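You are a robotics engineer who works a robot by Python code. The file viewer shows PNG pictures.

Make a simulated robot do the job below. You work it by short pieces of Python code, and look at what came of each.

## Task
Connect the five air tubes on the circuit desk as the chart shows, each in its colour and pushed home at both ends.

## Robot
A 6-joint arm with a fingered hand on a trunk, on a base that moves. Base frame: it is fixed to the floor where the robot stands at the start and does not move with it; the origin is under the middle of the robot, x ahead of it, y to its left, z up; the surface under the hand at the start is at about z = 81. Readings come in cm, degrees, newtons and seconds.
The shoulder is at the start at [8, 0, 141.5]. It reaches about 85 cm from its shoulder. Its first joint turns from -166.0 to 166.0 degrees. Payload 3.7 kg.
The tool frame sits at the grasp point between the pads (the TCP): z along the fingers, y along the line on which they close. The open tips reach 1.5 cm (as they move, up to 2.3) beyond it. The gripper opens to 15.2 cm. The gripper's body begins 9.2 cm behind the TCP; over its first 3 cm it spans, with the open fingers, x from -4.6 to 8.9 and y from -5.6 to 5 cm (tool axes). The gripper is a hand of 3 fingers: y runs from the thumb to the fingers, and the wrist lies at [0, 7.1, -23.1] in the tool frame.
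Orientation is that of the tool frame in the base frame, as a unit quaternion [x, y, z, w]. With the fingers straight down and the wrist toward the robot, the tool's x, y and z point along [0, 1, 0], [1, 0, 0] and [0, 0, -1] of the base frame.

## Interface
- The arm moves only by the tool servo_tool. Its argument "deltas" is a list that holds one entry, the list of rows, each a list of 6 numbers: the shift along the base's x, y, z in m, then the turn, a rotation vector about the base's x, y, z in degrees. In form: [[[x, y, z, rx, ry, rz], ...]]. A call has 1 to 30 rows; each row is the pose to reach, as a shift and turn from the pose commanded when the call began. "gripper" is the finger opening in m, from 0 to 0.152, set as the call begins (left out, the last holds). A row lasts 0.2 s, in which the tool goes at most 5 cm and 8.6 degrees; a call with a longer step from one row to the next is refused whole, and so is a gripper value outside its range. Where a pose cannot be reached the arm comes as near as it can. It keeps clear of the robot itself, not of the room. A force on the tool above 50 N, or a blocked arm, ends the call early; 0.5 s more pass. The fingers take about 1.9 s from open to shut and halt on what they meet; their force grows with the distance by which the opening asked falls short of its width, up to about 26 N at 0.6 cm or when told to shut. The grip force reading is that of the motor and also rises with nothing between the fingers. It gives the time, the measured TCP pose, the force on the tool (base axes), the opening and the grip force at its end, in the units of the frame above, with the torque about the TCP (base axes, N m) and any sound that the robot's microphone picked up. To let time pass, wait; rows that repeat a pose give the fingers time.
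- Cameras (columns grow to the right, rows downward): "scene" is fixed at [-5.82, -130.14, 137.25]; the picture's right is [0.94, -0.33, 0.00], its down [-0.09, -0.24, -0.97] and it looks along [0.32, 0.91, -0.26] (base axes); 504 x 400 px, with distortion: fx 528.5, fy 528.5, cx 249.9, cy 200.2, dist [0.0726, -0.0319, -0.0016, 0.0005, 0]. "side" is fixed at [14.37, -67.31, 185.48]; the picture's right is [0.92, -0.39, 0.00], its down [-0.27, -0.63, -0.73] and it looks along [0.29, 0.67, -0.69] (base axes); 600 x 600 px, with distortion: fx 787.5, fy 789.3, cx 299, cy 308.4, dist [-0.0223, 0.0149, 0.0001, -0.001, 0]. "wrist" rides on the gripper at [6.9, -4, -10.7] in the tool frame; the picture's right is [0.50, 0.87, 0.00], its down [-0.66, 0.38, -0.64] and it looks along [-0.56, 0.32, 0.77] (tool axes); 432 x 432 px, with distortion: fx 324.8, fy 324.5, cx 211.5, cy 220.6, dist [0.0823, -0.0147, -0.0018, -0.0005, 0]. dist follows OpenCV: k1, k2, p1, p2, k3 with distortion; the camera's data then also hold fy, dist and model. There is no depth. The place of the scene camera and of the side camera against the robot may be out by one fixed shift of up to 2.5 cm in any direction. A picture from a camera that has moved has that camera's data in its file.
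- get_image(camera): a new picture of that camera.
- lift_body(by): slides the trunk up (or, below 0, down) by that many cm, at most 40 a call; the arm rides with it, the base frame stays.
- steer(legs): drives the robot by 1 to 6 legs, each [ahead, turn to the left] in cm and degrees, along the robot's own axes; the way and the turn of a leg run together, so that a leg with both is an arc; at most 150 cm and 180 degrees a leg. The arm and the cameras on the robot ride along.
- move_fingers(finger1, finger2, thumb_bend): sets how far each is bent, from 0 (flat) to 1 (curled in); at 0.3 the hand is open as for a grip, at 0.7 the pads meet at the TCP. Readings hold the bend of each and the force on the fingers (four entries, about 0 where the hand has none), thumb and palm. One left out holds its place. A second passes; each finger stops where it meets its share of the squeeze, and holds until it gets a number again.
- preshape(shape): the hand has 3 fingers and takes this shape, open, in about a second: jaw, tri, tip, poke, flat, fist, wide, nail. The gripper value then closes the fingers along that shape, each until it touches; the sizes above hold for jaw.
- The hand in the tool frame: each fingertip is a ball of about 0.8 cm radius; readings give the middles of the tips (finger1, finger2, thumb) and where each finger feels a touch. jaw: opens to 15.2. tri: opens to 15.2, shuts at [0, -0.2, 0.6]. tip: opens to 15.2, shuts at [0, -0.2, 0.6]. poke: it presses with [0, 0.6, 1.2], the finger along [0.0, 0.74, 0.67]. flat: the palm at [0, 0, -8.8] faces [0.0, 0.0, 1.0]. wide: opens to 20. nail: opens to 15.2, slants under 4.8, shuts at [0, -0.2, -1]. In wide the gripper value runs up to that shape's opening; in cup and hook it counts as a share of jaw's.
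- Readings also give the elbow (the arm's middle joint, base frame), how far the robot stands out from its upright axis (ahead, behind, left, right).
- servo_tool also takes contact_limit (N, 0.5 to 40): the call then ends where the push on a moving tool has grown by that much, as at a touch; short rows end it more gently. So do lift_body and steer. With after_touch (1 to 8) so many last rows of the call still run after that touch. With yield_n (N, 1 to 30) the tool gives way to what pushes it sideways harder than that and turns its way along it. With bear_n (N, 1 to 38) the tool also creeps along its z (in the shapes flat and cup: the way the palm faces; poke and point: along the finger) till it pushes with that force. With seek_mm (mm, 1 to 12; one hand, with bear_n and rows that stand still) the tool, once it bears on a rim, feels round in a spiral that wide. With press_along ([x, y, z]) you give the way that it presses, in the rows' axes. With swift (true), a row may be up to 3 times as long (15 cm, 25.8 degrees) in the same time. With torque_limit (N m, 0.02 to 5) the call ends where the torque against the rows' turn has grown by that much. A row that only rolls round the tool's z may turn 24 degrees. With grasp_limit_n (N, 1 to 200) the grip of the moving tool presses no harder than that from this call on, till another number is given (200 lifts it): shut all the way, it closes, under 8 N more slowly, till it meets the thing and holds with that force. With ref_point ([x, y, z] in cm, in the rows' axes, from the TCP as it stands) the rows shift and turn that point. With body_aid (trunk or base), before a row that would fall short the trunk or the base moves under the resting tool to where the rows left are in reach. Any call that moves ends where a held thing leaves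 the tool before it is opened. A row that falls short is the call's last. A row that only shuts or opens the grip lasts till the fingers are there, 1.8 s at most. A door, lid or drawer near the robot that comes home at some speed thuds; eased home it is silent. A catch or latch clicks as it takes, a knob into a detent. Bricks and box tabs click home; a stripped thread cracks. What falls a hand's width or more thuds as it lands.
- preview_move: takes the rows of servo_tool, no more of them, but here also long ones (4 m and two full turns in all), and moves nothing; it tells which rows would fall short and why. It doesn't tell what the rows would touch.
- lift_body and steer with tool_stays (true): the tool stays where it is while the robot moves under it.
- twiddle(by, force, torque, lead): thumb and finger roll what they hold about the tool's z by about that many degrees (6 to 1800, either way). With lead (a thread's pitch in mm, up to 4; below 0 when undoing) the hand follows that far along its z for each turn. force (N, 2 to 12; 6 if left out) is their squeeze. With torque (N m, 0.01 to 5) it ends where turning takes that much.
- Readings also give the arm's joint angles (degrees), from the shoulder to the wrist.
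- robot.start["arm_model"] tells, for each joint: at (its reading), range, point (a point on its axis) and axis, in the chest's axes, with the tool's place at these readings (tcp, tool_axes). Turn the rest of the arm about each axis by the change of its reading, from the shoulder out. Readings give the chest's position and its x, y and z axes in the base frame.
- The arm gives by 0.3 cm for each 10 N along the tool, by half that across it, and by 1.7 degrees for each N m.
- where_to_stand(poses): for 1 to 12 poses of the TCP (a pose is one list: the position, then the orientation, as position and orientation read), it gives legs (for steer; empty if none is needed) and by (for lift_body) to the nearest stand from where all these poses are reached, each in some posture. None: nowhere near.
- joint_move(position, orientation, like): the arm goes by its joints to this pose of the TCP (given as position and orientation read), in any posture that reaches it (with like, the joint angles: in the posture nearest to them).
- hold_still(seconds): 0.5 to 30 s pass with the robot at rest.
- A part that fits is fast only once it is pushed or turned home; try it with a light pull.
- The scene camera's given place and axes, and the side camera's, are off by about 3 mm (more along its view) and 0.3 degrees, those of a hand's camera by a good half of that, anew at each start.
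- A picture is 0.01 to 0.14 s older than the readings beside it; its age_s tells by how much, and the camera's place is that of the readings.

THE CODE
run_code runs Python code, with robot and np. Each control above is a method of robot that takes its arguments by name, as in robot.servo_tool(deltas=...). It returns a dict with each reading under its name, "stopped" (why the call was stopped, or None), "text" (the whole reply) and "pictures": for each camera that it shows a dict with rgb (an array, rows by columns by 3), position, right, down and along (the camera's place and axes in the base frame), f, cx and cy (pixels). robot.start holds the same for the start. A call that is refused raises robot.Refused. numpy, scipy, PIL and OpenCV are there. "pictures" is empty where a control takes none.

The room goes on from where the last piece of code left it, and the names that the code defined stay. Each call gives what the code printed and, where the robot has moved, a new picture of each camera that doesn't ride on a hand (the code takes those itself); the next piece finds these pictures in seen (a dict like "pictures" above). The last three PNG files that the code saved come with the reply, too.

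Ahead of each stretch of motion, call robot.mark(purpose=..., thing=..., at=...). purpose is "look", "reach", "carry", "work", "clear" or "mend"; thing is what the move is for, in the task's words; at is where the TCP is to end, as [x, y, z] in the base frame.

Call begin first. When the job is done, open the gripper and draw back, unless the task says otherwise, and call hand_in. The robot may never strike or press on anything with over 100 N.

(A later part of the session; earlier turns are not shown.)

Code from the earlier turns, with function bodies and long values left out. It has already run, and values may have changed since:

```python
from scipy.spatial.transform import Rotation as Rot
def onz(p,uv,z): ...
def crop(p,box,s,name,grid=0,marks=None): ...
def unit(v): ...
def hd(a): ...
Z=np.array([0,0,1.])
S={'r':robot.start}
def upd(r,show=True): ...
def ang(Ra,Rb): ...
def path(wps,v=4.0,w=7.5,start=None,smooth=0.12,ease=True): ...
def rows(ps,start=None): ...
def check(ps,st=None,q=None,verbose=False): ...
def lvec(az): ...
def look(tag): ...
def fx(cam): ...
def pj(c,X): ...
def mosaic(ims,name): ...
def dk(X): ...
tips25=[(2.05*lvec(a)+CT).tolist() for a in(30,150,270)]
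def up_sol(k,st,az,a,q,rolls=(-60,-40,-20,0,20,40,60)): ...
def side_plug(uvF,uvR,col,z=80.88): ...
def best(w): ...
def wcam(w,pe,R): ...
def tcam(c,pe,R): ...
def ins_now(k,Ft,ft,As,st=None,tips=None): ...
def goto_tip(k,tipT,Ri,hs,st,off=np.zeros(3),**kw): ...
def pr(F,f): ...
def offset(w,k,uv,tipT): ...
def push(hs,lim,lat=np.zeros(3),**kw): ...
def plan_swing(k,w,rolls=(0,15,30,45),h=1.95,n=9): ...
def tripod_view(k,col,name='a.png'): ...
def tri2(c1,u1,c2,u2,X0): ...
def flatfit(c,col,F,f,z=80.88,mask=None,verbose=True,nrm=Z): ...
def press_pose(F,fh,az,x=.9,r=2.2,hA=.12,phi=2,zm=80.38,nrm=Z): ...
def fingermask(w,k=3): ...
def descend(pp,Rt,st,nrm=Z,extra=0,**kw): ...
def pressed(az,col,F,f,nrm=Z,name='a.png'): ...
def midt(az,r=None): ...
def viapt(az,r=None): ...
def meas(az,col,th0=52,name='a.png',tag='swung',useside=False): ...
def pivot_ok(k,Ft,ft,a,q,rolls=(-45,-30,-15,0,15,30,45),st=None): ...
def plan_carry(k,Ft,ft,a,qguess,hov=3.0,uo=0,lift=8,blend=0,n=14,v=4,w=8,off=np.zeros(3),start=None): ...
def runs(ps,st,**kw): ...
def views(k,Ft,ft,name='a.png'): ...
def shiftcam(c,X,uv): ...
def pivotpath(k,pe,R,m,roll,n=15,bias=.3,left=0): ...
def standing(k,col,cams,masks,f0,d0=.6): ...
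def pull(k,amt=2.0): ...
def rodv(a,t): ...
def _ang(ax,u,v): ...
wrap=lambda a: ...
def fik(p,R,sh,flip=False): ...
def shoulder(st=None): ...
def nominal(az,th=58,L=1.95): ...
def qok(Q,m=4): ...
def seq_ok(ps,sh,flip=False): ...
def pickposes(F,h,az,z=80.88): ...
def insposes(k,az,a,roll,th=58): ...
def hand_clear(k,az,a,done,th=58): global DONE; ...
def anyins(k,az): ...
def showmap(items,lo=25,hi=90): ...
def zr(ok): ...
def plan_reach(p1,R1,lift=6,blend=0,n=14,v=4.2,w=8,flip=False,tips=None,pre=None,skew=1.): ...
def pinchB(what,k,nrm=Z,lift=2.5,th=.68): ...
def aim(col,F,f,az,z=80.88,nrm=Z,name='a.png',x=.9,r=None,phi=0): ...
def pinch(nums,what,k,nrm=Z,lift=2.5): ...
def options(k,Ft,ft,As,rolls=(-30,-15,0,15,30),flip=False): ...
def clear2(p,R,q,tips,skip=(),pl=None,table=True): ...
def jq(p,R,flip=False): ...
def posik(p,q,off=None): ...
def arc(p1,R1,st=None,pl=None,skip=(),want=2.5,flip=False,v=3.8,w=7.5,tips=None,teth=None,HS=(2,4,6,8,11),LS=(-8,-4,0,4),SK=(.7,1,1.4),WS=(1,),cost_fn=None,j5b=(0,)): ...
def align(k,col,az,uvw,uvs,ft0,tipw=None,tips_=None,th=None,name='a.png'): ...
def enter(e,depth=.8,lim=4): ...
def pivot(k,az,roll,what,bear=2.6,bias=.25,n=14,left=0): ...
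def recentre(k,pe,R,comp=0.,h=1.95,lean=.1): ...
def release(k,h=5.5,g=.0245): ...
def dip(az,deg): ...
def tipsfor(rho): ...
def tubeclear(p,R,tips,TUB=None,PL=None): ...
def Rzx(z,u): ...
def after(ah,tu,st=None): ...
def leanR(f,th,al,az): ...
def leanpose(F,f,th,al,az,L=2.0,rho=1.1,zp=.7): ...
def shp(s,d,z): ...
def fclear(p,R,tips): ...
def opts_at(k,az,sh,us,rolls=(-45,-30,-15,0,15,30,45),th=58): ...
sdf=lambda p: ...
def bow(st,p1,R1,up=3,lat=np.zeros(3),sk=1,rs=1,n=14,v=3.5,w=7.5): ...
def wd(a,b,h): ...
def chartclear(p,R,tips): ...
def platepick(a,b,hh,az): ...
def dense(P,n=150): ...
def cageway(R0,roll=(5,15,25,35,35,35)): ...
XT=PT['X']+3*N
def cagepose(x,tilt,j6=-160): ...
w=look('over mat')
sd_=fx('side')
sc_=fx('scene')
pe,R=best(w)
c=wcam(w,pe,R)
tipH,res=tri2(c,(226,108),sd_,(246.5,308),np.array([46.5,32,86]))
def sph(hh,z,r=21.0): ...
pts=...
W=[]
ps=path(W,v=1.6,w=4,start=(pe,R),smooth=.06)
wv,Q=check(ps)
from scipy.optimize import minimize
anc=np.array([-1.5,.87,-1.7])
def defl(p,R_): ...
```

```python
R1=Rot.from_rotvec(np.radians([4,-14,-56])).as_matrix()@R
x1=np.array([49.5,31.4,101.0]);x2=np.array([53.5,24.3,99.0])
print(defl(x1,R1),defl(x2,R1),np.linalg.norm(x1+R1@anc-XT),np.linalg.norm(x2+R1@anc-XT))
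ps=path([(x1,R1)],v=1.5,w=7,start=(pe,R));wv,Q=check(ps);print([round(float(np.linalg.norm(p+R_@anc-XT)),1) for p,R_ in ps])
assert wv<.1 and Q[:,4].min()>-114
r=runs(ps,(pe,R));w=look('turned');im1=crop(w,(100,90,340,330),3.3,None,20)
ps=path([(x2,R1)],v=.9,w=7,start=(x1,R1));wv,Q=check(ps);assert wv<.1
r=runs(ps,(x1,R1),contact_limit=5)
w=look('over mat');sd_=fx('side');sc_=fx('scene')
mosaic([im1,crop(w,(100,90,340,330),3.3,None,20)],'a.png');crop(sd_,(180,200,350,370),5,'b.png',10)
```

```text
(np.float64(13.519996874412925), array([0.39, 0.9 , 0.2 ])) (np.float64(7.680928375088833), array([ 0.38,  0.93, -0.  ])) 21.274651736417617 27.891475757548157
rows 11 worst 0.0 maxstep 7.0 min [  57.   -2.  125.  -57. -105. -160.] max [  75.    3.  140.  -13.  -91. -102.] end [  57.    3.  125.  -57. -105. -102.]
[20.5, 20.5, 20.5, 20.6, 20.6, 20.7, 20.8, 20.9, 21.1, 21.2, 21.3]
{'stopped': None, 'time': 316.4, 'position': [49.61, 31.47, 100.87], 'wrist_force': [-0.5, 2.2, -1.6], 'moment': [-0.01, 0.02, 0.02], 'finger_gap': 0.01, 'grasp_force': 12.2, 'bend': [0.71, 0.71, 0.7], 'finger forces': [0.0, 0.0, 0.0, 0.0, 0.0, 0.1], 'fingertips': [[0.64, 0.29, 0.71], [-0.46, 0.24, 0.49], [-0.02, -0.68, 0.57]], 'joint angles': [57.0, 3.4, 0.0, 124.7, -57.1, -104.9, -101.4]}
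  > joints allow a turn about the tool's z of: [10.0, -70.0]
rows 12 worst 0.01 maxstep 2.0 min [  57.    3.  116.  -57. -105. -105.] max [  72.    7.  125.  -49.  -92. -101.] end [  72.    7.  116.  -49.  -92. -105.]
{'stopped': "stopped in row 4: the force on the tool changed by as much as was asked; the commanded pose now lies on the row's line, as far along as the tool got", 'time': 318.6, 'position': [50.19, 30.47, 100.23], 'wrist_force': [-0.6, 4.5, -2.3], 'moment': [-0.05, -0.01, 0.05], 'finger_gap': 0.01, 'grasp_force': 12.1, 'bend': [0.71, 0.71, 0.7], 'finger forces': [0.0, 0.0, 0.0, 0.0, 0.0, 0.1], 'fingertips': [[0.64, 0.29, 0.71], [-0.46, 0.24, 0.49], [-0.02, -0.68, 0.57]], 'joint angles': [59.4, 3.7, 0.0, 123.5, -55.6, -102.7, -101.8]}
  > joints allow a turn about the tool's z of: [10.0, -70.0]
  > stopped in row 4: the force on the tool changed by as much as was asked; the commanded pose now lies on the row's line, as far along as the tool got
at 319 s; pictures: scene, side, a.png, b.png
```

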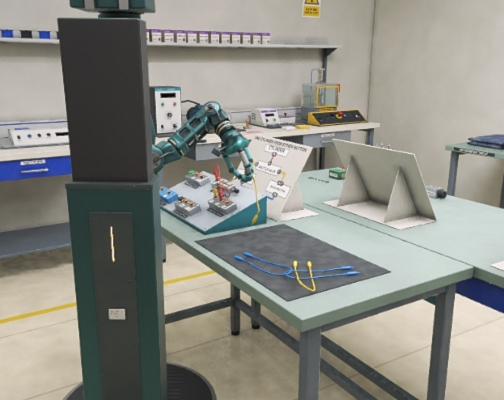

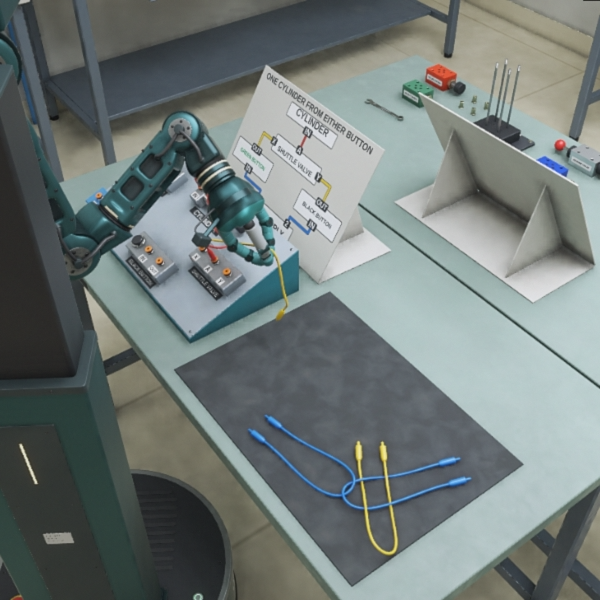

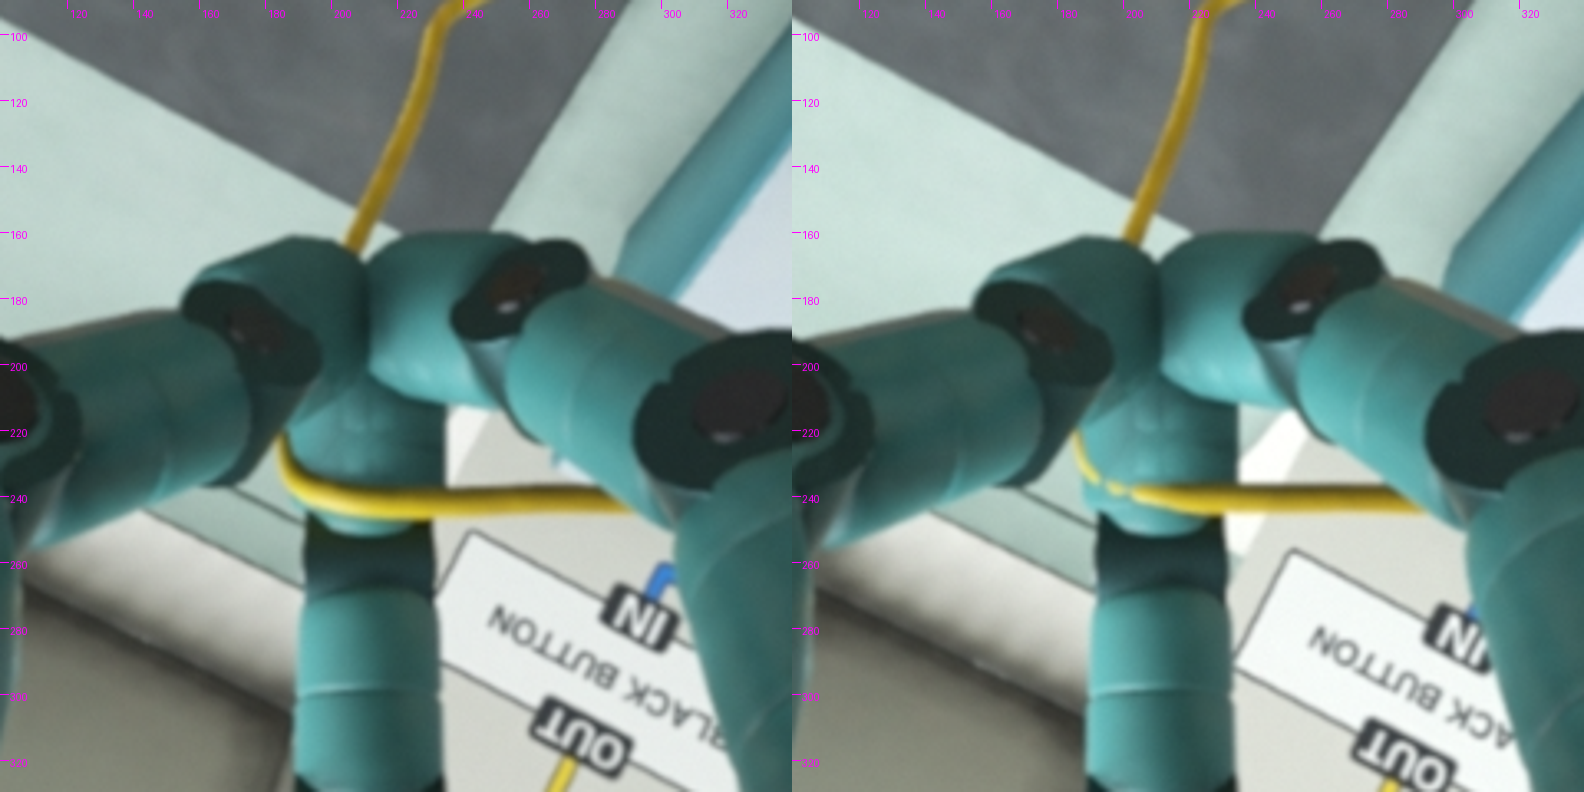

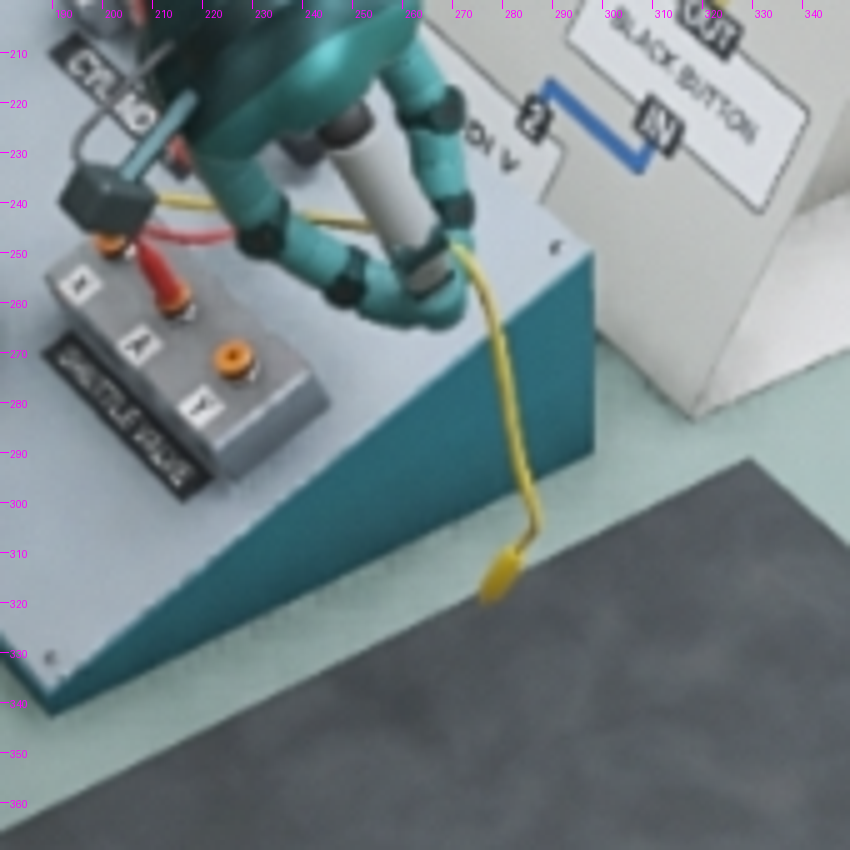

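```python
pe,R=best(w);c=wcam(w,pe,R)
mosaic([crop(w,(170,30,320,180),5,None,10),crop(sc_,(230,160,280,240),10,None,10)],'a.png')
a=tri2(sd_,(277,319),sc_,(252.5,224),np.array([52,30,84]));print(a[0],dk(a[0]),a[1],pj(c,a[0]))
a=tri2(sd_,(286.5,305),sc_,(259,210),np.array([52,30,88]));print(a[0],dk(a[0]),a[1],pj(c,a[0]))
print('mat edge',[dk(onz(sd_,uv,80.38))[0].round(1).tolist() for uv in((329,291),(175,369))],'wall foot',[dk(onz(sd_,uv,80.1))[0].round(1).tolist() for uv in((298,289.5),(190,342))])
```

```text
[52.62 31.38 83.32] [[-11.08   1.46  -7.17]] [-0.35  0.03  0.32 -0.01] [[282.16  65.67]]
[53.69 28.54 88.98] [[-14.08   3.77  -1.99]] [ 0.83 -0.06 -0.77  0.03] [[221.08  90.2 ]]
mat edge [[-8.1, 14.4, -15.0], [-8.3, -19.0, -2.9]] wall foot [[-3.8, 10.0, -13.7], [-3.8, -13.7, -5.1]]
at 319 s; pictures: a.png
```

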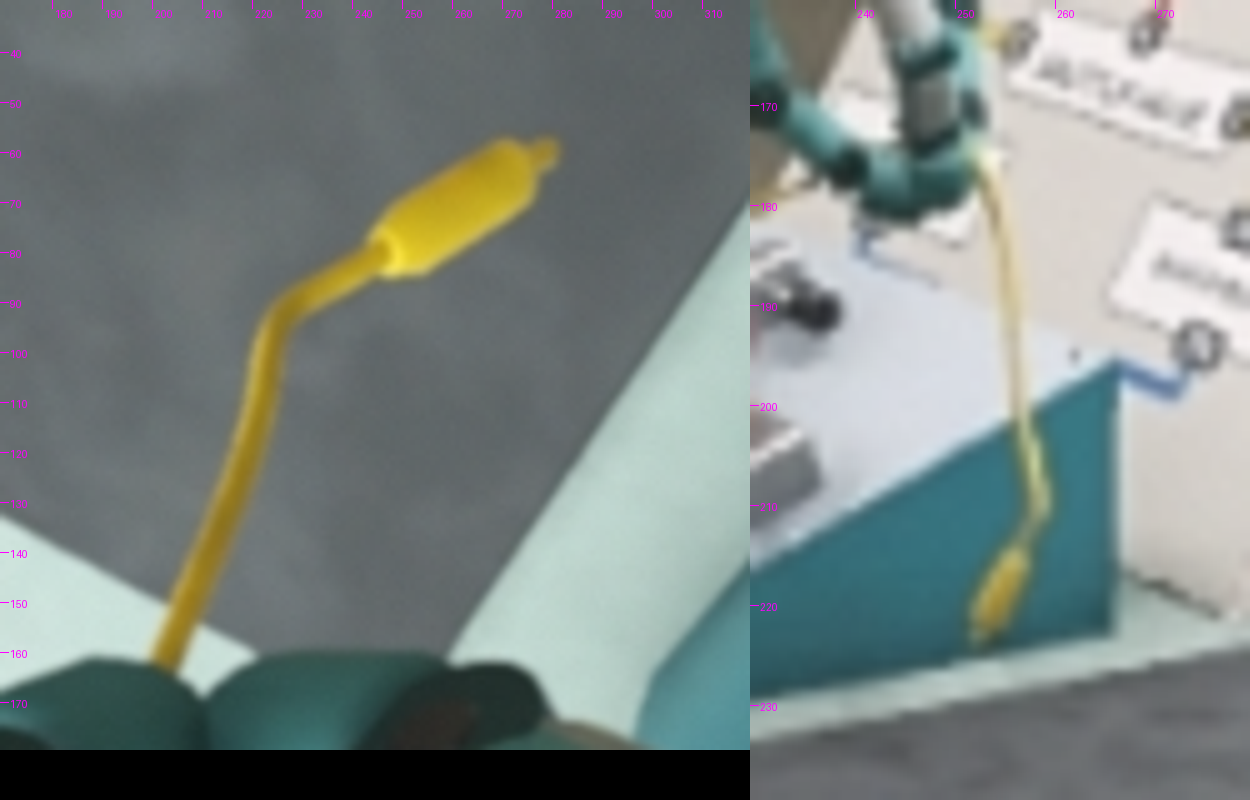

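```python
W=[]
for hh,z,ro in ((-70,98.3,0),(-70,95.8,0),(-78,93,-4),(-91,90.3,-10),(-104,88.6,-16),(-114,88,-20)):
    W.append((sph(hh,z,20.6),Rot.from_rotvec([0,0,np.radians(ro)]).as_matrix()@R))
ps=path(W,v=1.6,w=4,start=(pe,R),smooth=.06);wv,Q=check(ps);print([round(float(np.linalg.norm(p-XT)),1) for p,R_ in ps])
cl=[clear2(p,Rr,q,S['r']['fingertips']) for (p,Rr),q in zip(ps,Q[1:])];print([(round(float(c_),1),n_) for c_,n_ in cl][::2])
if wv<.1 and min(cl)[0]>2:
    robot.mark(purpose='mend',thing='yellow plug: lay it on the mat',at=W[-1][0].tolist())
    r=runs(ps,(pe,R))
    w=look('laid');sd_=fx('side');sc_=fx('scene')
    mosaic([crop(w,(0,0,432,432),2,None,20),crop(sd_,(170,220,340,390),5,None,10)],'a.png')
```

```text
rows 17 worst 0.0 maxstep 3.0 min [  44.  -18.  114.  -57. -114. -102.] max [ 59.   4. 124. -54. -96. -58.] end [  44.  -18.  116.  -55. -114.  -58.]
[21.6, 20.9, 20.6, 20.6, 20.5, 20.5, 20.5, 20.4, 20.4, 20.5, 20.5, 20.5, 20.5, 20.6, 20.5, 20.6, 20.6]
[(11.6, 'archA'), (9.8, 'box3'), (8.7, 'box3'), (8.0, 'box3'), (7.5, 'box3'), (7.5, 'box3'), (6.7, 'table'), (6.0, 'box5'), (5.7, 'box5')]
{'stopped': None, 'time': 322.7, 'position': [35.36, 31.15, 88.16], 'wrist_force': [0.6, -0.3, 0.7], 'moment': [0.0, -0.03, 0.0], 'finger_gap': 0.01, 'grasp_force': 11.7, 'bend': [0.7, 0.71, 0.7], 'finger forces': [0.1, 0.0, 0.1, 0.1, 0.1, 0.0], 'fingertips': [[0.64, 0.29, 0.71], [-0.46, 0.24, 0.49], [-0.02, -0.68, 0.57]], 'joint angles': [45.2, -17.5, 0.0, 116.5, -55.5, -114.4, -58.9]}
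  > joints allow a turn about the tool's z of: [0.0, -30.0]
at 323 s; pictures: scene, side, a.png
```

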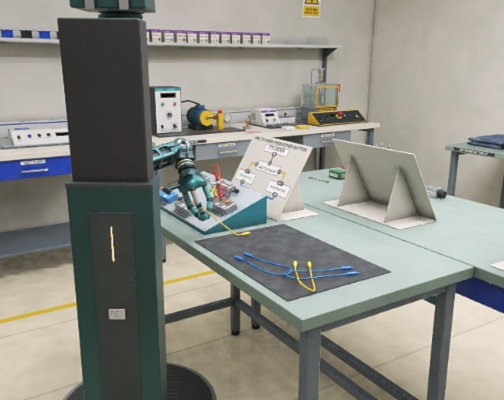

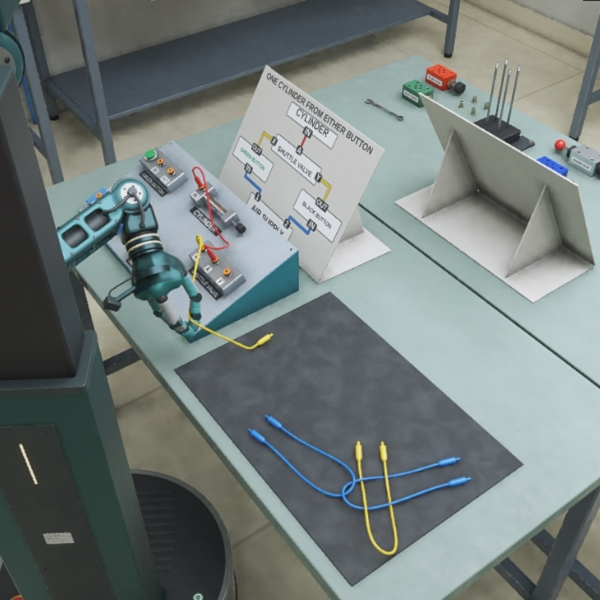

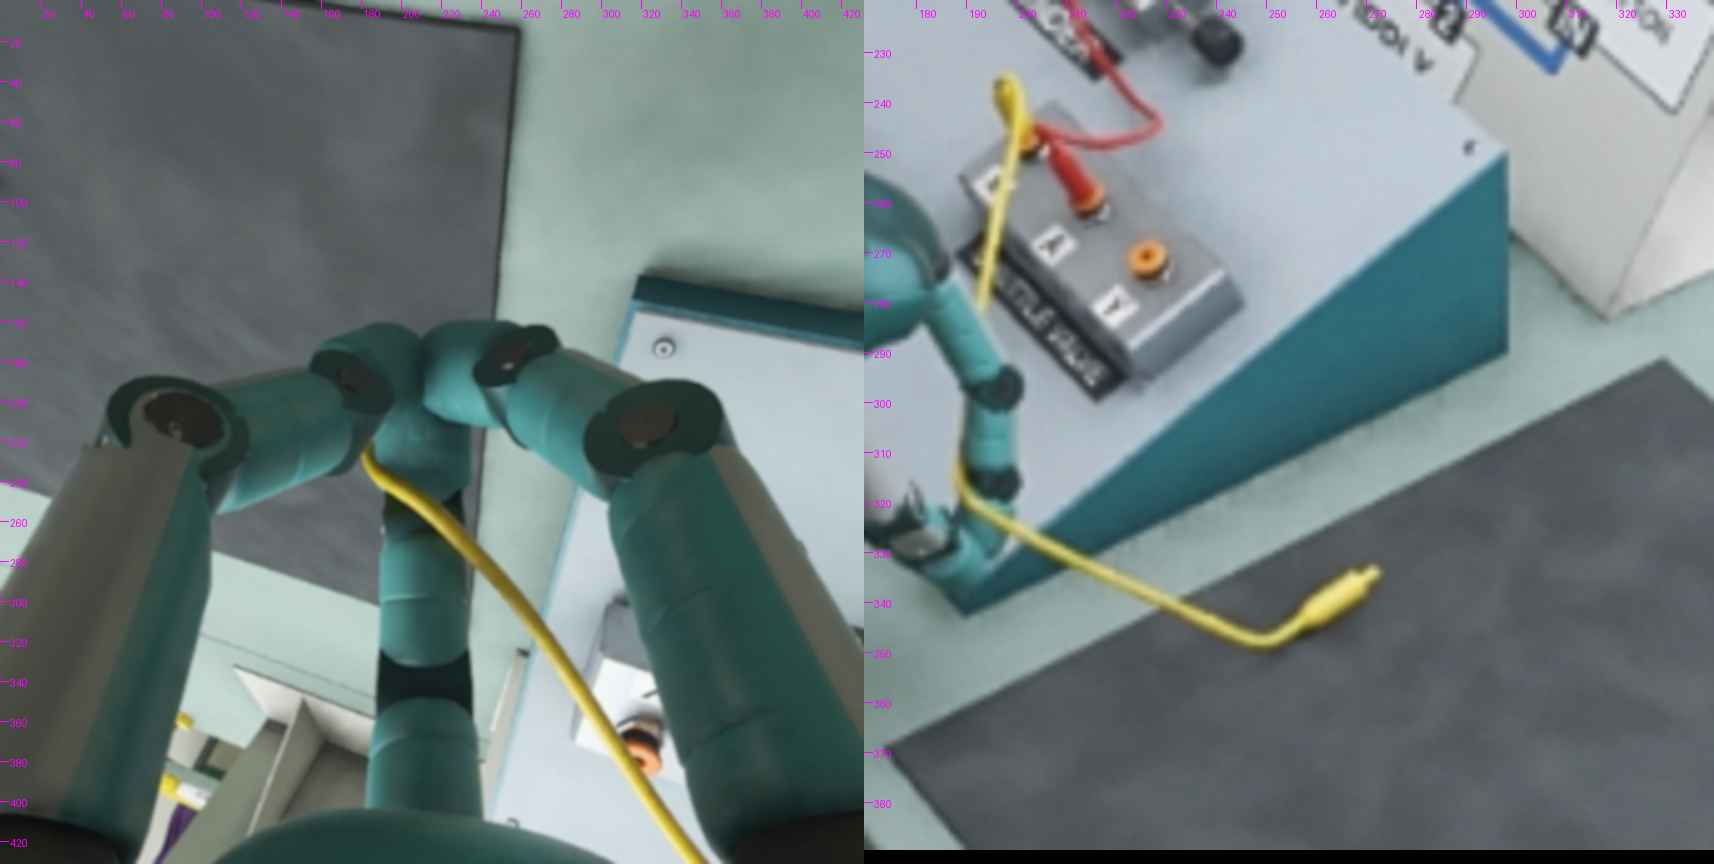

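```python
pe,R=best(w)
robot.mark(purpose='clear',thing='yellow tube: let go',at=(pe+np.array([1,1,7])).tolist())
Rn=Rot.from_rotvec([0,0,np.radians(6)]).as_matrix()@R
ps=[(pe+np.array([.3,.3,-.5]),R),(pe+np.array([.5,.5,-.8]),R),(pe+np.array([.6,.6,-.8]),R),(pe+np.array([.6,.6,-.3]),R)]
ps+=[(pe+np.array([.8,.8,0])+h*np.array([.25,0,1.]),Rot.from_rotvec([0,0,np.radians(a)]).as_matrix()@R) for h,a in((1,3),(3,8),(5,13),(6.5,17),(7,18))]
wv,Q=check(ps);assert wv<.1
r=runs(ps,(pe,R),gripper=.05)
w=look('let go');sd_=fx('side');sc_=fx('scene')
mosaic([crop(w,(0,0,432,432),2,None,20),crop(sd_,(150,220,320,390),5,None,10)],'a.png')
```

```text
rows 9 worst 0.15 maxstep 7.0 min [  44.  -18.  113.  -59. -115.  -83.] max [  46.  -16.  132.  -55. -107.  -57.] end [  46.  -18.  132.  -59. -107.  -83.]
Traceback (most recent call last):
  File "code236", line 6, in <module>
    wv,Q=check(ps);assert wv<.1
                          ^^^^^
AssertionError
at 323 s; pictures: none, as the robot has not moved
```

```python
RZ=lambda a:Rot.from_rotvec([0,0,np.radians(a)]).as_matrix()
ps=[(pe+np.array(d),RZ(a)@R) for d,a in(((.3,.3,-.4),1.5),((.5,.5,-.7),3),((.6,.6,-.7),4),((.7,.7,-.3),5),((1,.8,1),7),((1.6,.8,3),9),((2.2,.8,5),11),((2.6,.8,6.5),12),((2.8,.8,7),12))]
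wv,Q=check(ps);assert wv<.1
r=runs(ps,(pe,R),gripper=.05)
w=look('let go');sd_=fx('side');sc_=fx('scene')
mosaic([crop(w,(0,0,432,432),2,None,20),crop(sd_,(150,220,320,390),5,None,10)],'a.png')
```

```text
rows 9 worst 0.01 maxstep 6.0 min [  43.  -18.  115.  -60. -114.  -80.] max [  46.  -15.  130.  -55. -111.  -58.] end [  46.  -15.  130.  -60. -113.  -80.]
{'stopped': None, 'time': 325.0, 'position': [38.22, 31.9, 95.24], 'wrist_force': [0.0, 0.4, 0.4], 'moment': [0.01, 0.0, -0.01], 'finger_gap': 4.91, 'grasp_force': 0.1, 'bend': [0.57, 0.57, 0.57], 'finger forces': [0.0, 0.0, 0.1, 0.0, 0.1, 0.0], 'fingertips': [[2.85, 1.52, 0.63], [-2.9, 1.6, 0.64], [0.05, -3.27, 0.6]], 'joint angles': [46.6, -15.6, 0.0, 130.5, -59.9, -111.8, -80.6]}
  > joints allow a turn about the tool's z of: [0.0, -40.0]
at 325 s; pictures: scene, side, a.png
```

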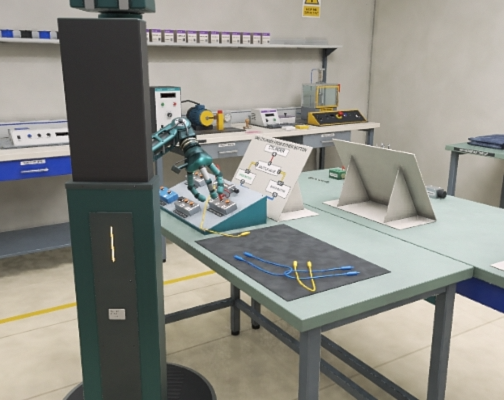

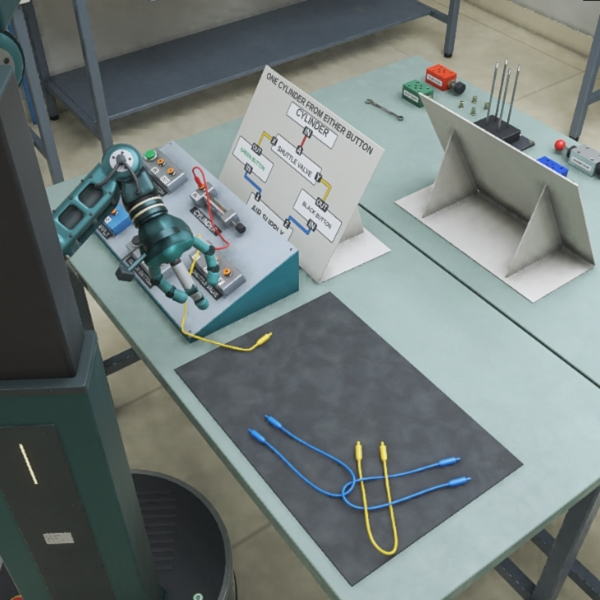

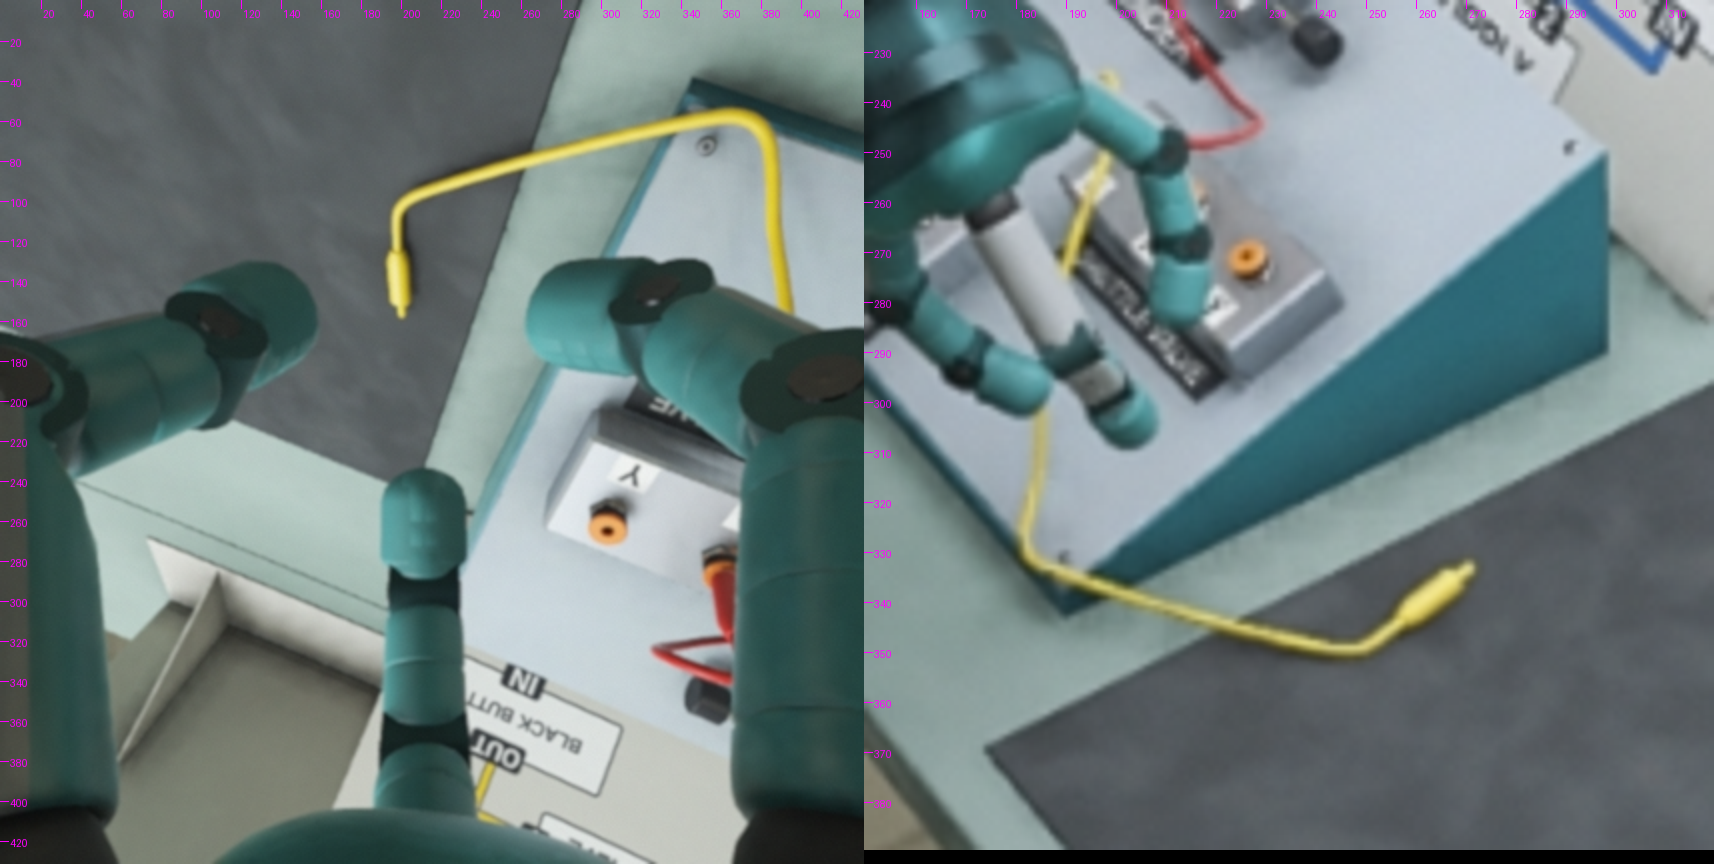

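```python
pe,R=best(w);c=wcam(w,pe,R)
Fs,fs=side_plug((267,335.5),(258,342),'y');Fw,fw=flatfit(c,'y',Fs,fs)
F_,f_=(Fs+Fw)/2,unit(fs+fw);f_[2]=0;f_=unit(f_);print(dk(F_))
pp_,Rt=press_pose(F_,f_,90,r=2.05,x=.9,phi=0);q=jq(pp_,Rt);print(q.round(),clear2(pp_,Rt,q,tips25,table=False))
ps,st_=arc(pp_+2.4*Z,Rt,st=(pe,R),tips=tips25,HS=(2,4,6,9,12),LS=(-4,0,4,8),WS=(1,),j5b=(0,25,50))
```

```text
F [50.31 30.17 80.88] f [92.09 38.98  0.02] head 22.9 rms 0.86 {}
F [50.22 30.36 80.88] f [90.62 42.27  0.1 ] head 25.0 rms 0.78 {}
[[-11.63  -1.77  -8.6 ]]
[ 87.   1.  92.  28. -65. 133.] (np.float64(3.4300998408076673), 'box5')
qa [  46.  -16.  131.  -60. -112.  -80.] qb [ 87.   1.  98.  27. -69. 136.] bow 6 -4 1.4 1 0 len 18 cost 18
[(9.6, 'box3'), (9.7, 'box3'), (9.6, 'box3'), (9.6, 'box3'), (9.7, 'box3'), (9.7, 'archA'), (9.0, 'archX'), (5.9, 'archX'), (4.3, 'archA'), (3.8, 'archA'), (4.0, 'box3'), (3.4, 'box3'), (4.4, 'box3'), (2.6, 'table')]
rows 37 worst 0.0 maxstep 8.0 min [  47.  -31.   98.  -60. -112.  -81.] max [ 87.   1. 137.  27. -69. 136.] end [ 87.   1.  98.  27. -69. 136.]
[[-7, -8, 8], [-8, -8, 8], [-8, -8, 8], [-8, -8, 8], [-9, -7, 8], [-9, -7, 8], [-9, -7, 8], [-10, -6, 8], [-10, -6, 8], [-10, -5, 7], [-11, -5, 6], [-11, -4, 5], [-11, -4, 4], [-11, -4, 3], [-11, -3, 1], [-12, -3, -1], [-12, -2, -3], [-12, -2, -4], [-12, -2, -5]]
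at 325 s; pictures: none, as the robot has not moved
```

```python
ps,st_=arc(pp_+2.4*Z,Rt,st=(pe,R),tips=tips25,HS=(4,6,8),LS=(4,7),WS=(1,),w=8.2,cost_fn=lambda P:0)
t=robot.preview_move(deltas=[rows(ps[:30],st_)])['text'];print(t[:200])
if t.startswith('every row'):
    robot.mark(purpose='reach',thing='yellow tube, second plug',at=pp_.tolist())
    r=runs(ps,st_,gripper=.0245,grasp_limit_n=22)
    F_,f_,pp_,Rt,st_=aim('y',F_,f_,90,phi=0)
```

```text
qa [  46.  -16.  131.  -60. -112.  -80.] qb [ 87.   1.  98.  27. -69. 136.] bow 8 4 1.4 1 0 len 23 cost 30
[(8.6, 'box3'), (7.6, 'box3'), (7.3, 'box3'), (6.5, 'archA'), (6.0, 'archA'), (5.9, 'archX'), (3.3, 'archX'), (2.3, 'archA'), (3.1, 'archA'), (4.3, 'archA'), (3.9, 'box3'), (3.8, 'box3'), (4.6, 'box5'), (2.6, 'table')]
rows 34 worst 0.0 maxstep 8.0 min [  47.  -21.   98.  -60. -112.  -81.] max [ 87.   1. 132.  27. -69. 136.] end [ 87.   1.  98.  27. -69. 136.]
[[-7, -7, 8], [-8, -6, 8], [-8, -4, 7], [-8, -3, 7], [-9, -1, 7], [-9, 0, 7], [-10, 1, 7], [-10, 2, 7], [-10, 2, 7], [-11, 3, 6], [-11, 2, 5], [-11, 2, 4], [-11, 1, 2], [-11, 1, 0], [-12, 0, -2], [-12, -1, -3], [-12, -2, -5]]
would fall short: row 24, 25, 26, 27, 28, 29, 30 (row 24: joint 5 at its end (1 is at the shoulder); short by 0.5 cm and 280.0 degrees; another posture of the arm reaches the last pose; with body_aid
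at 325 s; pictures: scene, side
```

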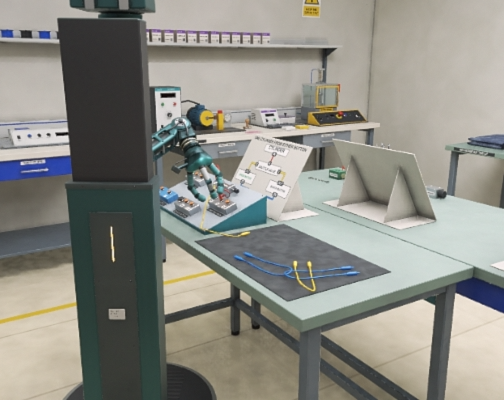

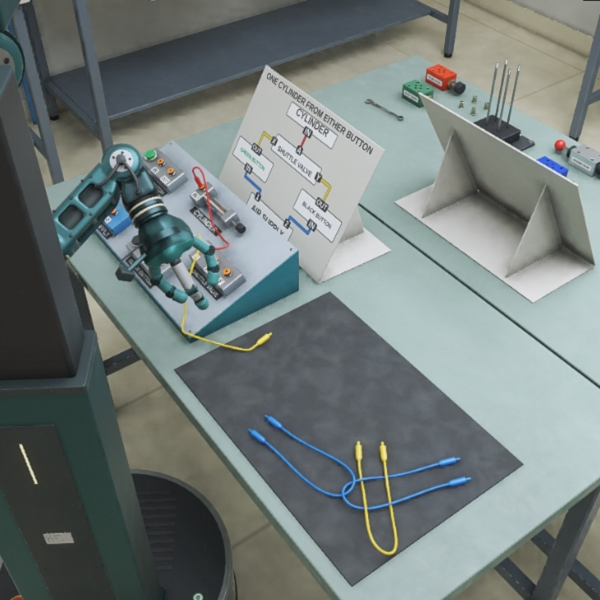

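```python
print([round(ang(p[1],st_[1])) for p in ps][19:27])
t=robot.preview_move(deltas=[rows(ps[:23],st_)])['text'];print(t[:100])
if t.startswith('every row'):
    robot.mark(purpose='reach',thing='yellow tube, second plug',at=pp_.tolist())
    r=runs(ps,st_,gripper=.0245,grasp_limit_n=22)
    F_,f_,pp_,Rt,st_=aim('y',F_,f_,90,phi=0)
```

```text
[151, 158, 166, 173, 180, 173, 166, 159]
every row is in reach
fingertips at the last pose, as now bent (base frame): [[51.7, 29.8, 96.1], [4
{'stopped': None, 'time': 332.6, 'position': [49.17, 29.63, 84.56], 'wrist_force': [-0.8, -0.5, -0.2], 'moment': [0.02, 0.01, -0.04], 'finger_gap': 2.5, 'grasp_force': 0.0, 'bend': [0.64, 0.64, 0.63], 'finger forces': [0.1, 0.0, 0.0, 0.0, 0.0, 0.0], 'fingertips': [[1.71, 1.02, 0.59], [-1.66, 0.95, 0.56], [-0.02, -2.09, 0.61]], 'joint angles': [87.5, 1.1, 0.0, 97.9, 27.5, -68.9, 135.0]}
  > joints allow a turn about the tool's z of: [20.0, -80.0]
F [50.26 30.27 80.88] f [90.55 42.44 -0.08] head 25.1 rms 0.52 {}
shift [ 0.02  0.04 -2.38] turn [0.06 0.4  1.05]
at 333 s; pictures: scene, side, a.png
```

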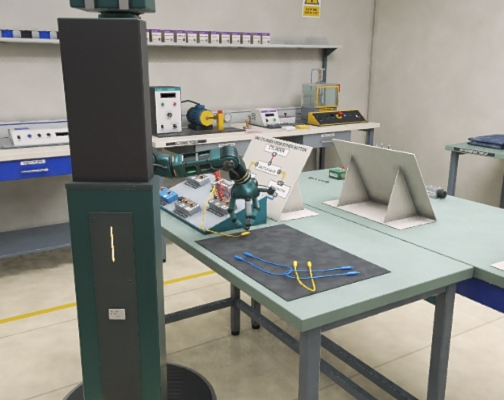

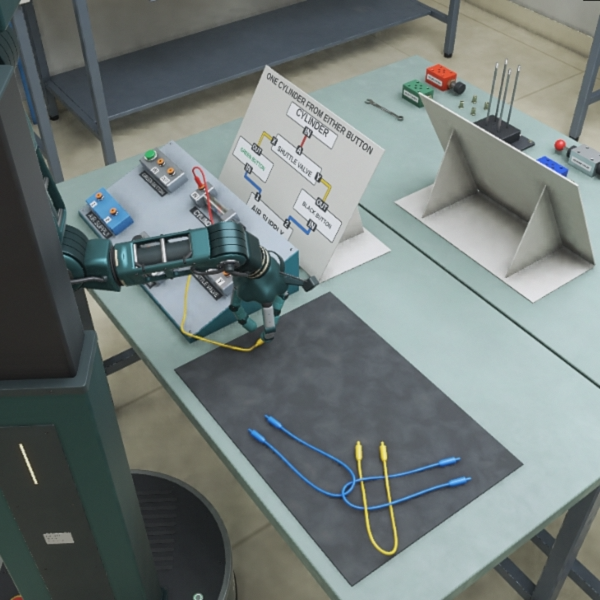

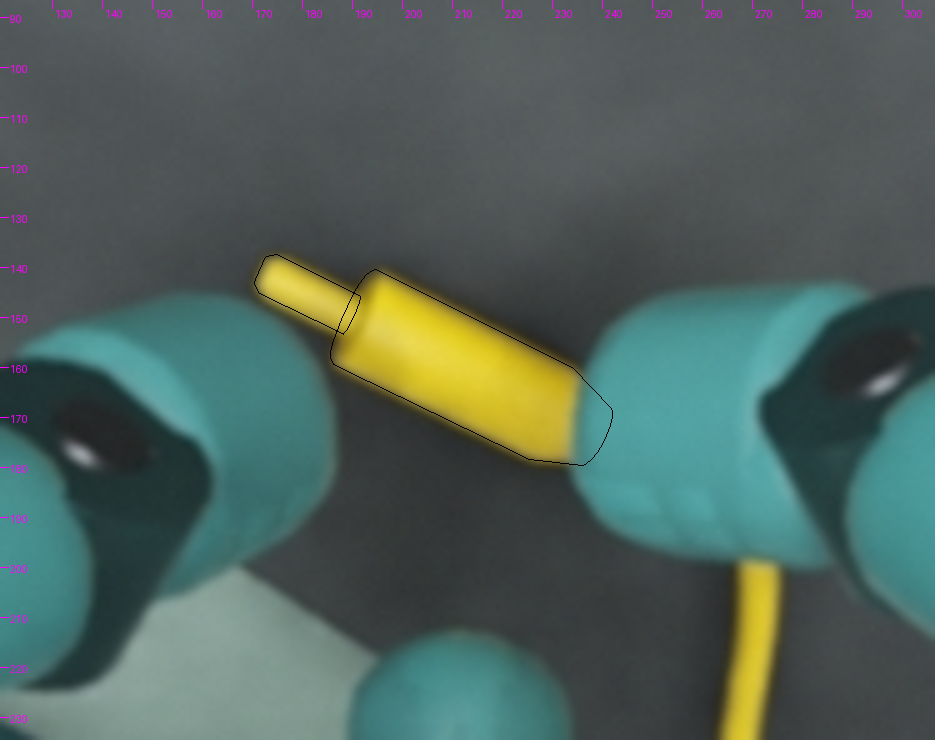

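```python
r=descend(pp_,Rt,st_)
pressed(90,'y',F_,f_)
```

```text
{'stopped': "stopped in row 8: the force on the tool changed by as much as was asked; the commanded pose now lies on the row's line, as far along as the tool got", 'time': 335.3, 'position': [49.33, 29.87, 81.94], 'wrist_force': [1.9, 0.6, 2.6], 'moment': [0.03, -0.07, -0.03], 'finger_gap': 2.21, 'grasp_force': 0.0, 'bend': [0.64, 0.64, 0.65], 'finger forces': [0.0, 0.0, 0.0, 0.1, 2.8, 0.0], 'fingertips': [[1.71, 1.02, 0.59], [-1.66, 0.95, 0.56], [0.02, -1.97, 0.69]], 'joint angles': [87.6, 1.8, 0.0, 91.7, 29.2, -64.9, 131.2]}
  > touch: [-, -, [-0.02, -1.71, 1.32]]
  > joints allow a turn about the tool's z of: [30.0, -90.0]
  > stopped in row 8: the force on the tool changed by as much as was asked; the commanded pose now lies on the row's line, as far along as the tool got
moved 0.18 0.01 yaw 1.0
  ahead -2.20 left -1.68 h 0.91
  ahead -2.14 left 1.69 h 0.95
  ahead 0.79 left 0.01 h 0.83
at 335 s; pictures: scene, side, a.png
```

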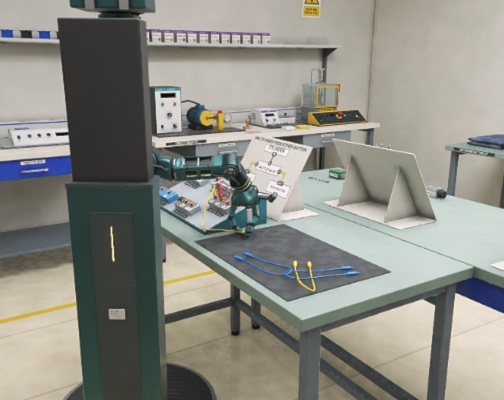

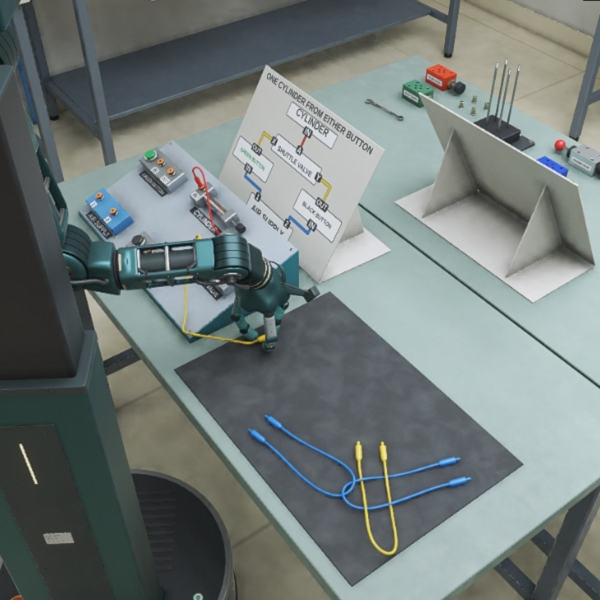

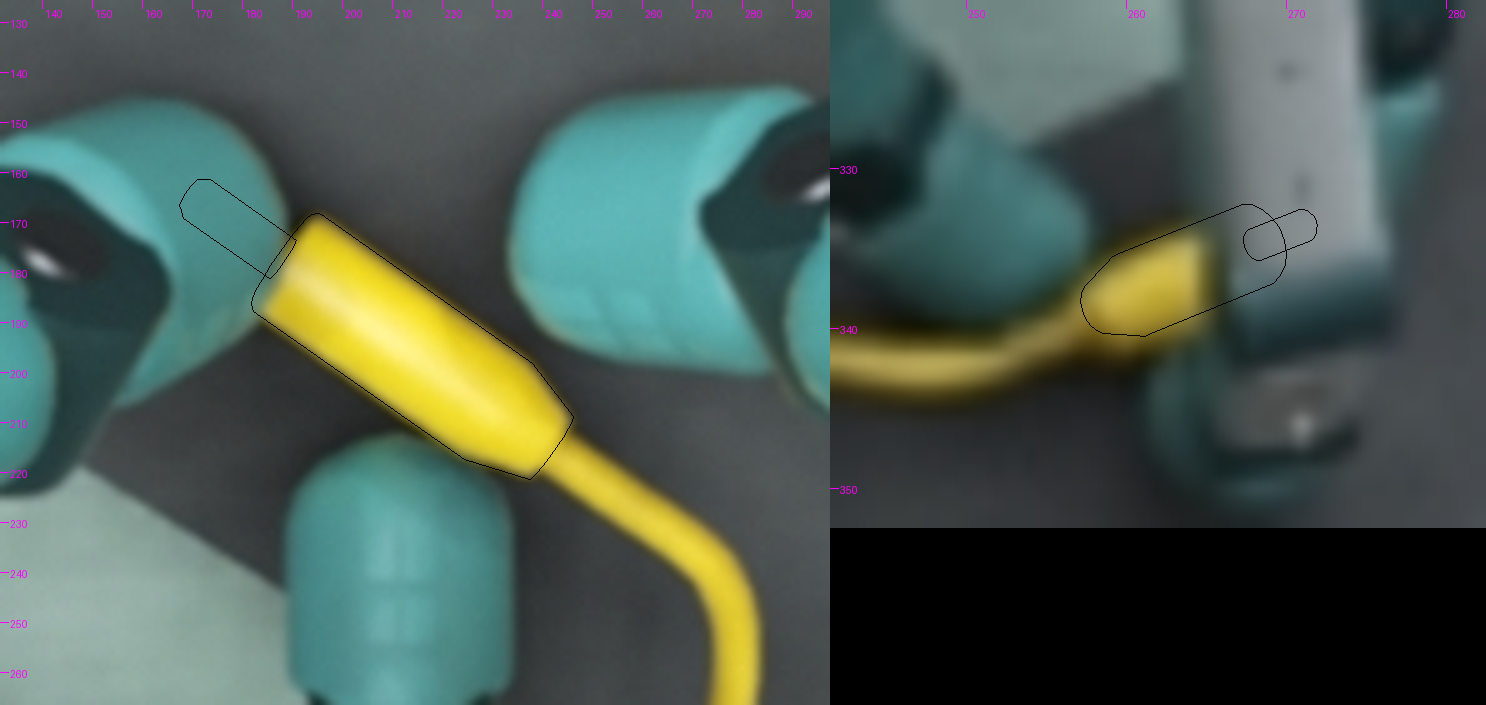

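```python
r=pinch(dict(finger1=.683,finger2=.722),'yellow tube, second plug, to GREEN BUTTON OUT','Gout')
```

```text
{'stopped': None, 'time': 336.4, 'position': [49.32, 29.71, 81.97], 'wrist_force': [-0.3, -0.3, 2.0], 'moment': [0.03, -0.02, 0.0], 'finger_gap': 1.47, 'grasp_force': 7.3, 'bend': [0.67, 0.68, 0.63], 'finger forces': [6.4, 6.6, 0.0, 0.0, 2.7, 0.0], 'fingertips': [[1.12, 0.7, 0.7], [-1.02, 0.54, 0.69], [0.0, -2.08, 0.65]], 'joint angles': [87.6, 1.7, 0.0, 91.7, 29.1, -64.9, 131.3]}
  > mean force: [0.46, 0.33, 2.34]
  > touch: [[0.52, 0.68, 0.7], [-0.39, 0.65, 0.62], [-0.11, -1.78, 1.22]]
{'stopped': None, 'time': 337.6, 'position': [49.24, 29.75, 84.3], 'wrist_force': [-0.2, 0.4, 0.4], 'moment': [-0.01, -0.02, 0.01], 'finger_gap': 1.57, 'grasp_force': 6.8, 'bend': [0.66, 0.69, 0.63], 'finger forces': [7.2, 6.5, 0.1, 0.0, 0.5, 0.1], 'fingertips': [[1.28, 0.63, 0.76], [-0.81, 0.47, 0.61], [-0.11, -2.01, 0.58]], 'joint angles': [87.6, 1.6, 0.0, 97.1, 28.0, -69.5, 134.0]}
  > touch: [[0.64, 0.63, 0.66], [-0.33, 0.58, 0.51], [0.27, -1.41, 0.74]]
  > joints allow a turn about the tool's z of: [30.0, -80.0]
at 338 s; pictures: scene, side, b.png
```

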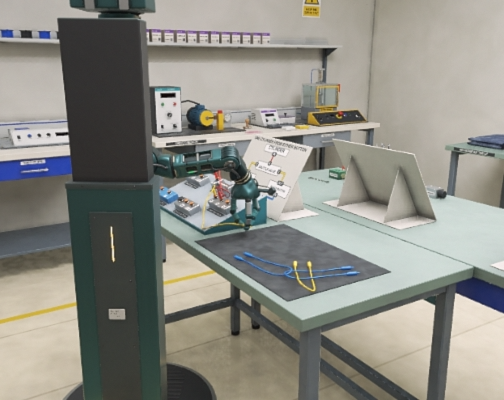

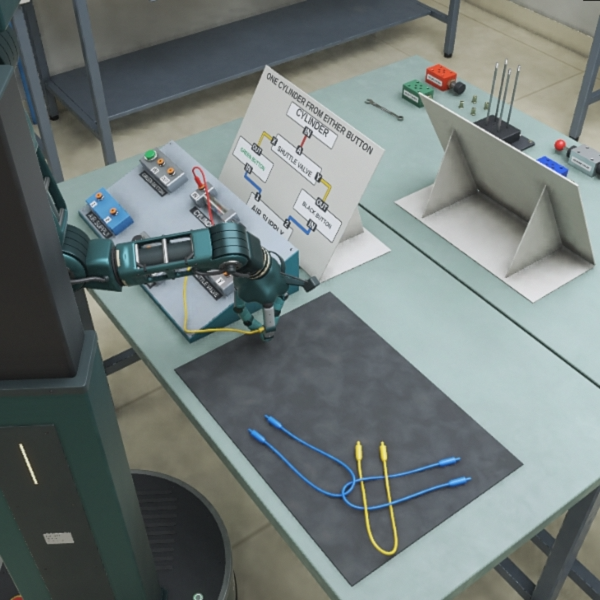

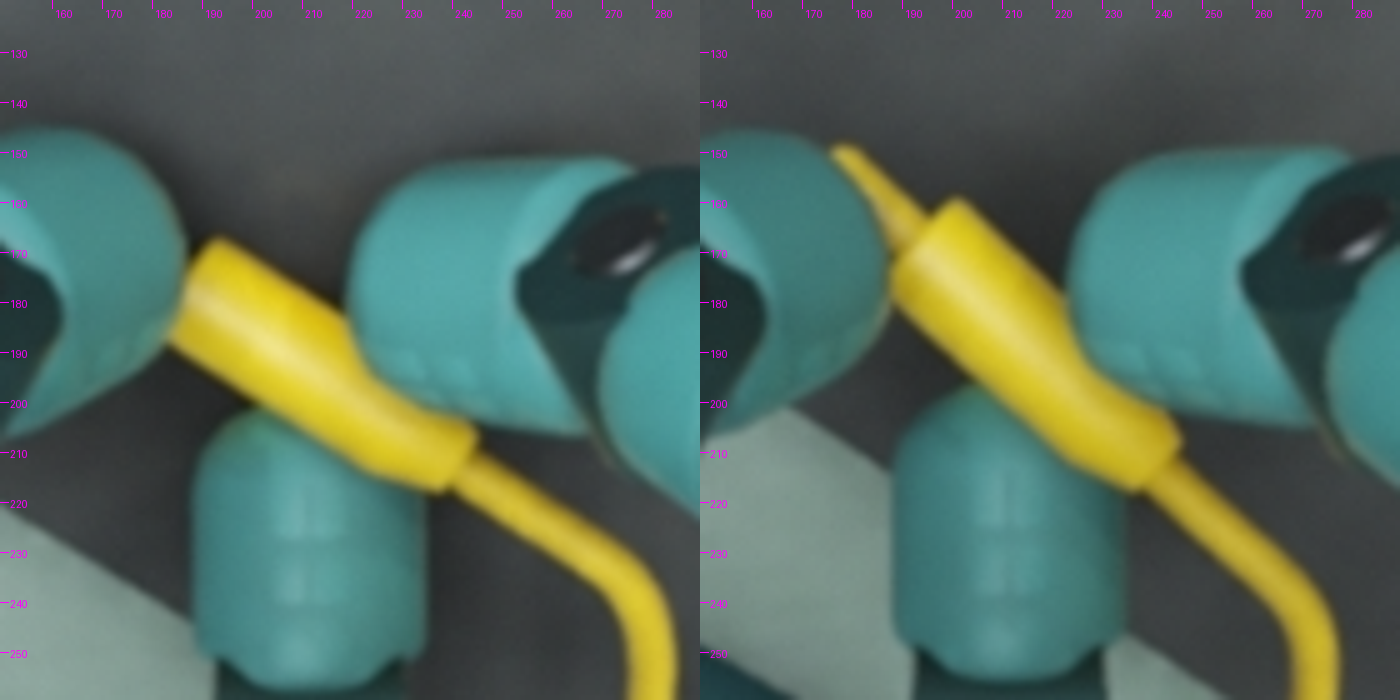

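```python
r=upd(robot.move_fingers(thumb_bend=.68))
Ft,ft=meas(90,'y',60)
```

```text
{'stopped': None, 'time': 338.5, 'position': [49.26, 29.74, 84.3], 'wrist_force': [-0.6, -0.6, -0.4], 'moment': [0.0, -0.01, 0.02], 'finger_gap': 1.15, 'grasp_force': 7.7, 'bend': [0.66, 0.7, 0.69], 'finger forces': [7.1, 5.4, 0.0, 0.1, 2.0, 0.0], 'fingertips': [[1.33, 0.79, 0.84], [-0.81, 0.47, 0.61], [0.0, -1.53, 0.84]], 'joint angles': [87.6, 1.6, 0.0, 97.0, 28.0, -69.6, 134.0]}
  > mean force: [-0.19, 0.28, -0.22]
  > touch: [[0.83, 0.58, 0.66], [-0.15, 0.6, 0.48], [0.32, -1.15, 1.3]]
mid [0.34 0.59 0.57] via [ 0.53 -0.9   1.61]
F [ 0.63 -1.01  1.6 ] tip [ 0.78 -1.7   2.09] theta 55.4 az -77.4 L 1.93 off [0.06 0.06 0.06]
at 339 s; pictures: scene, side, a.png
```

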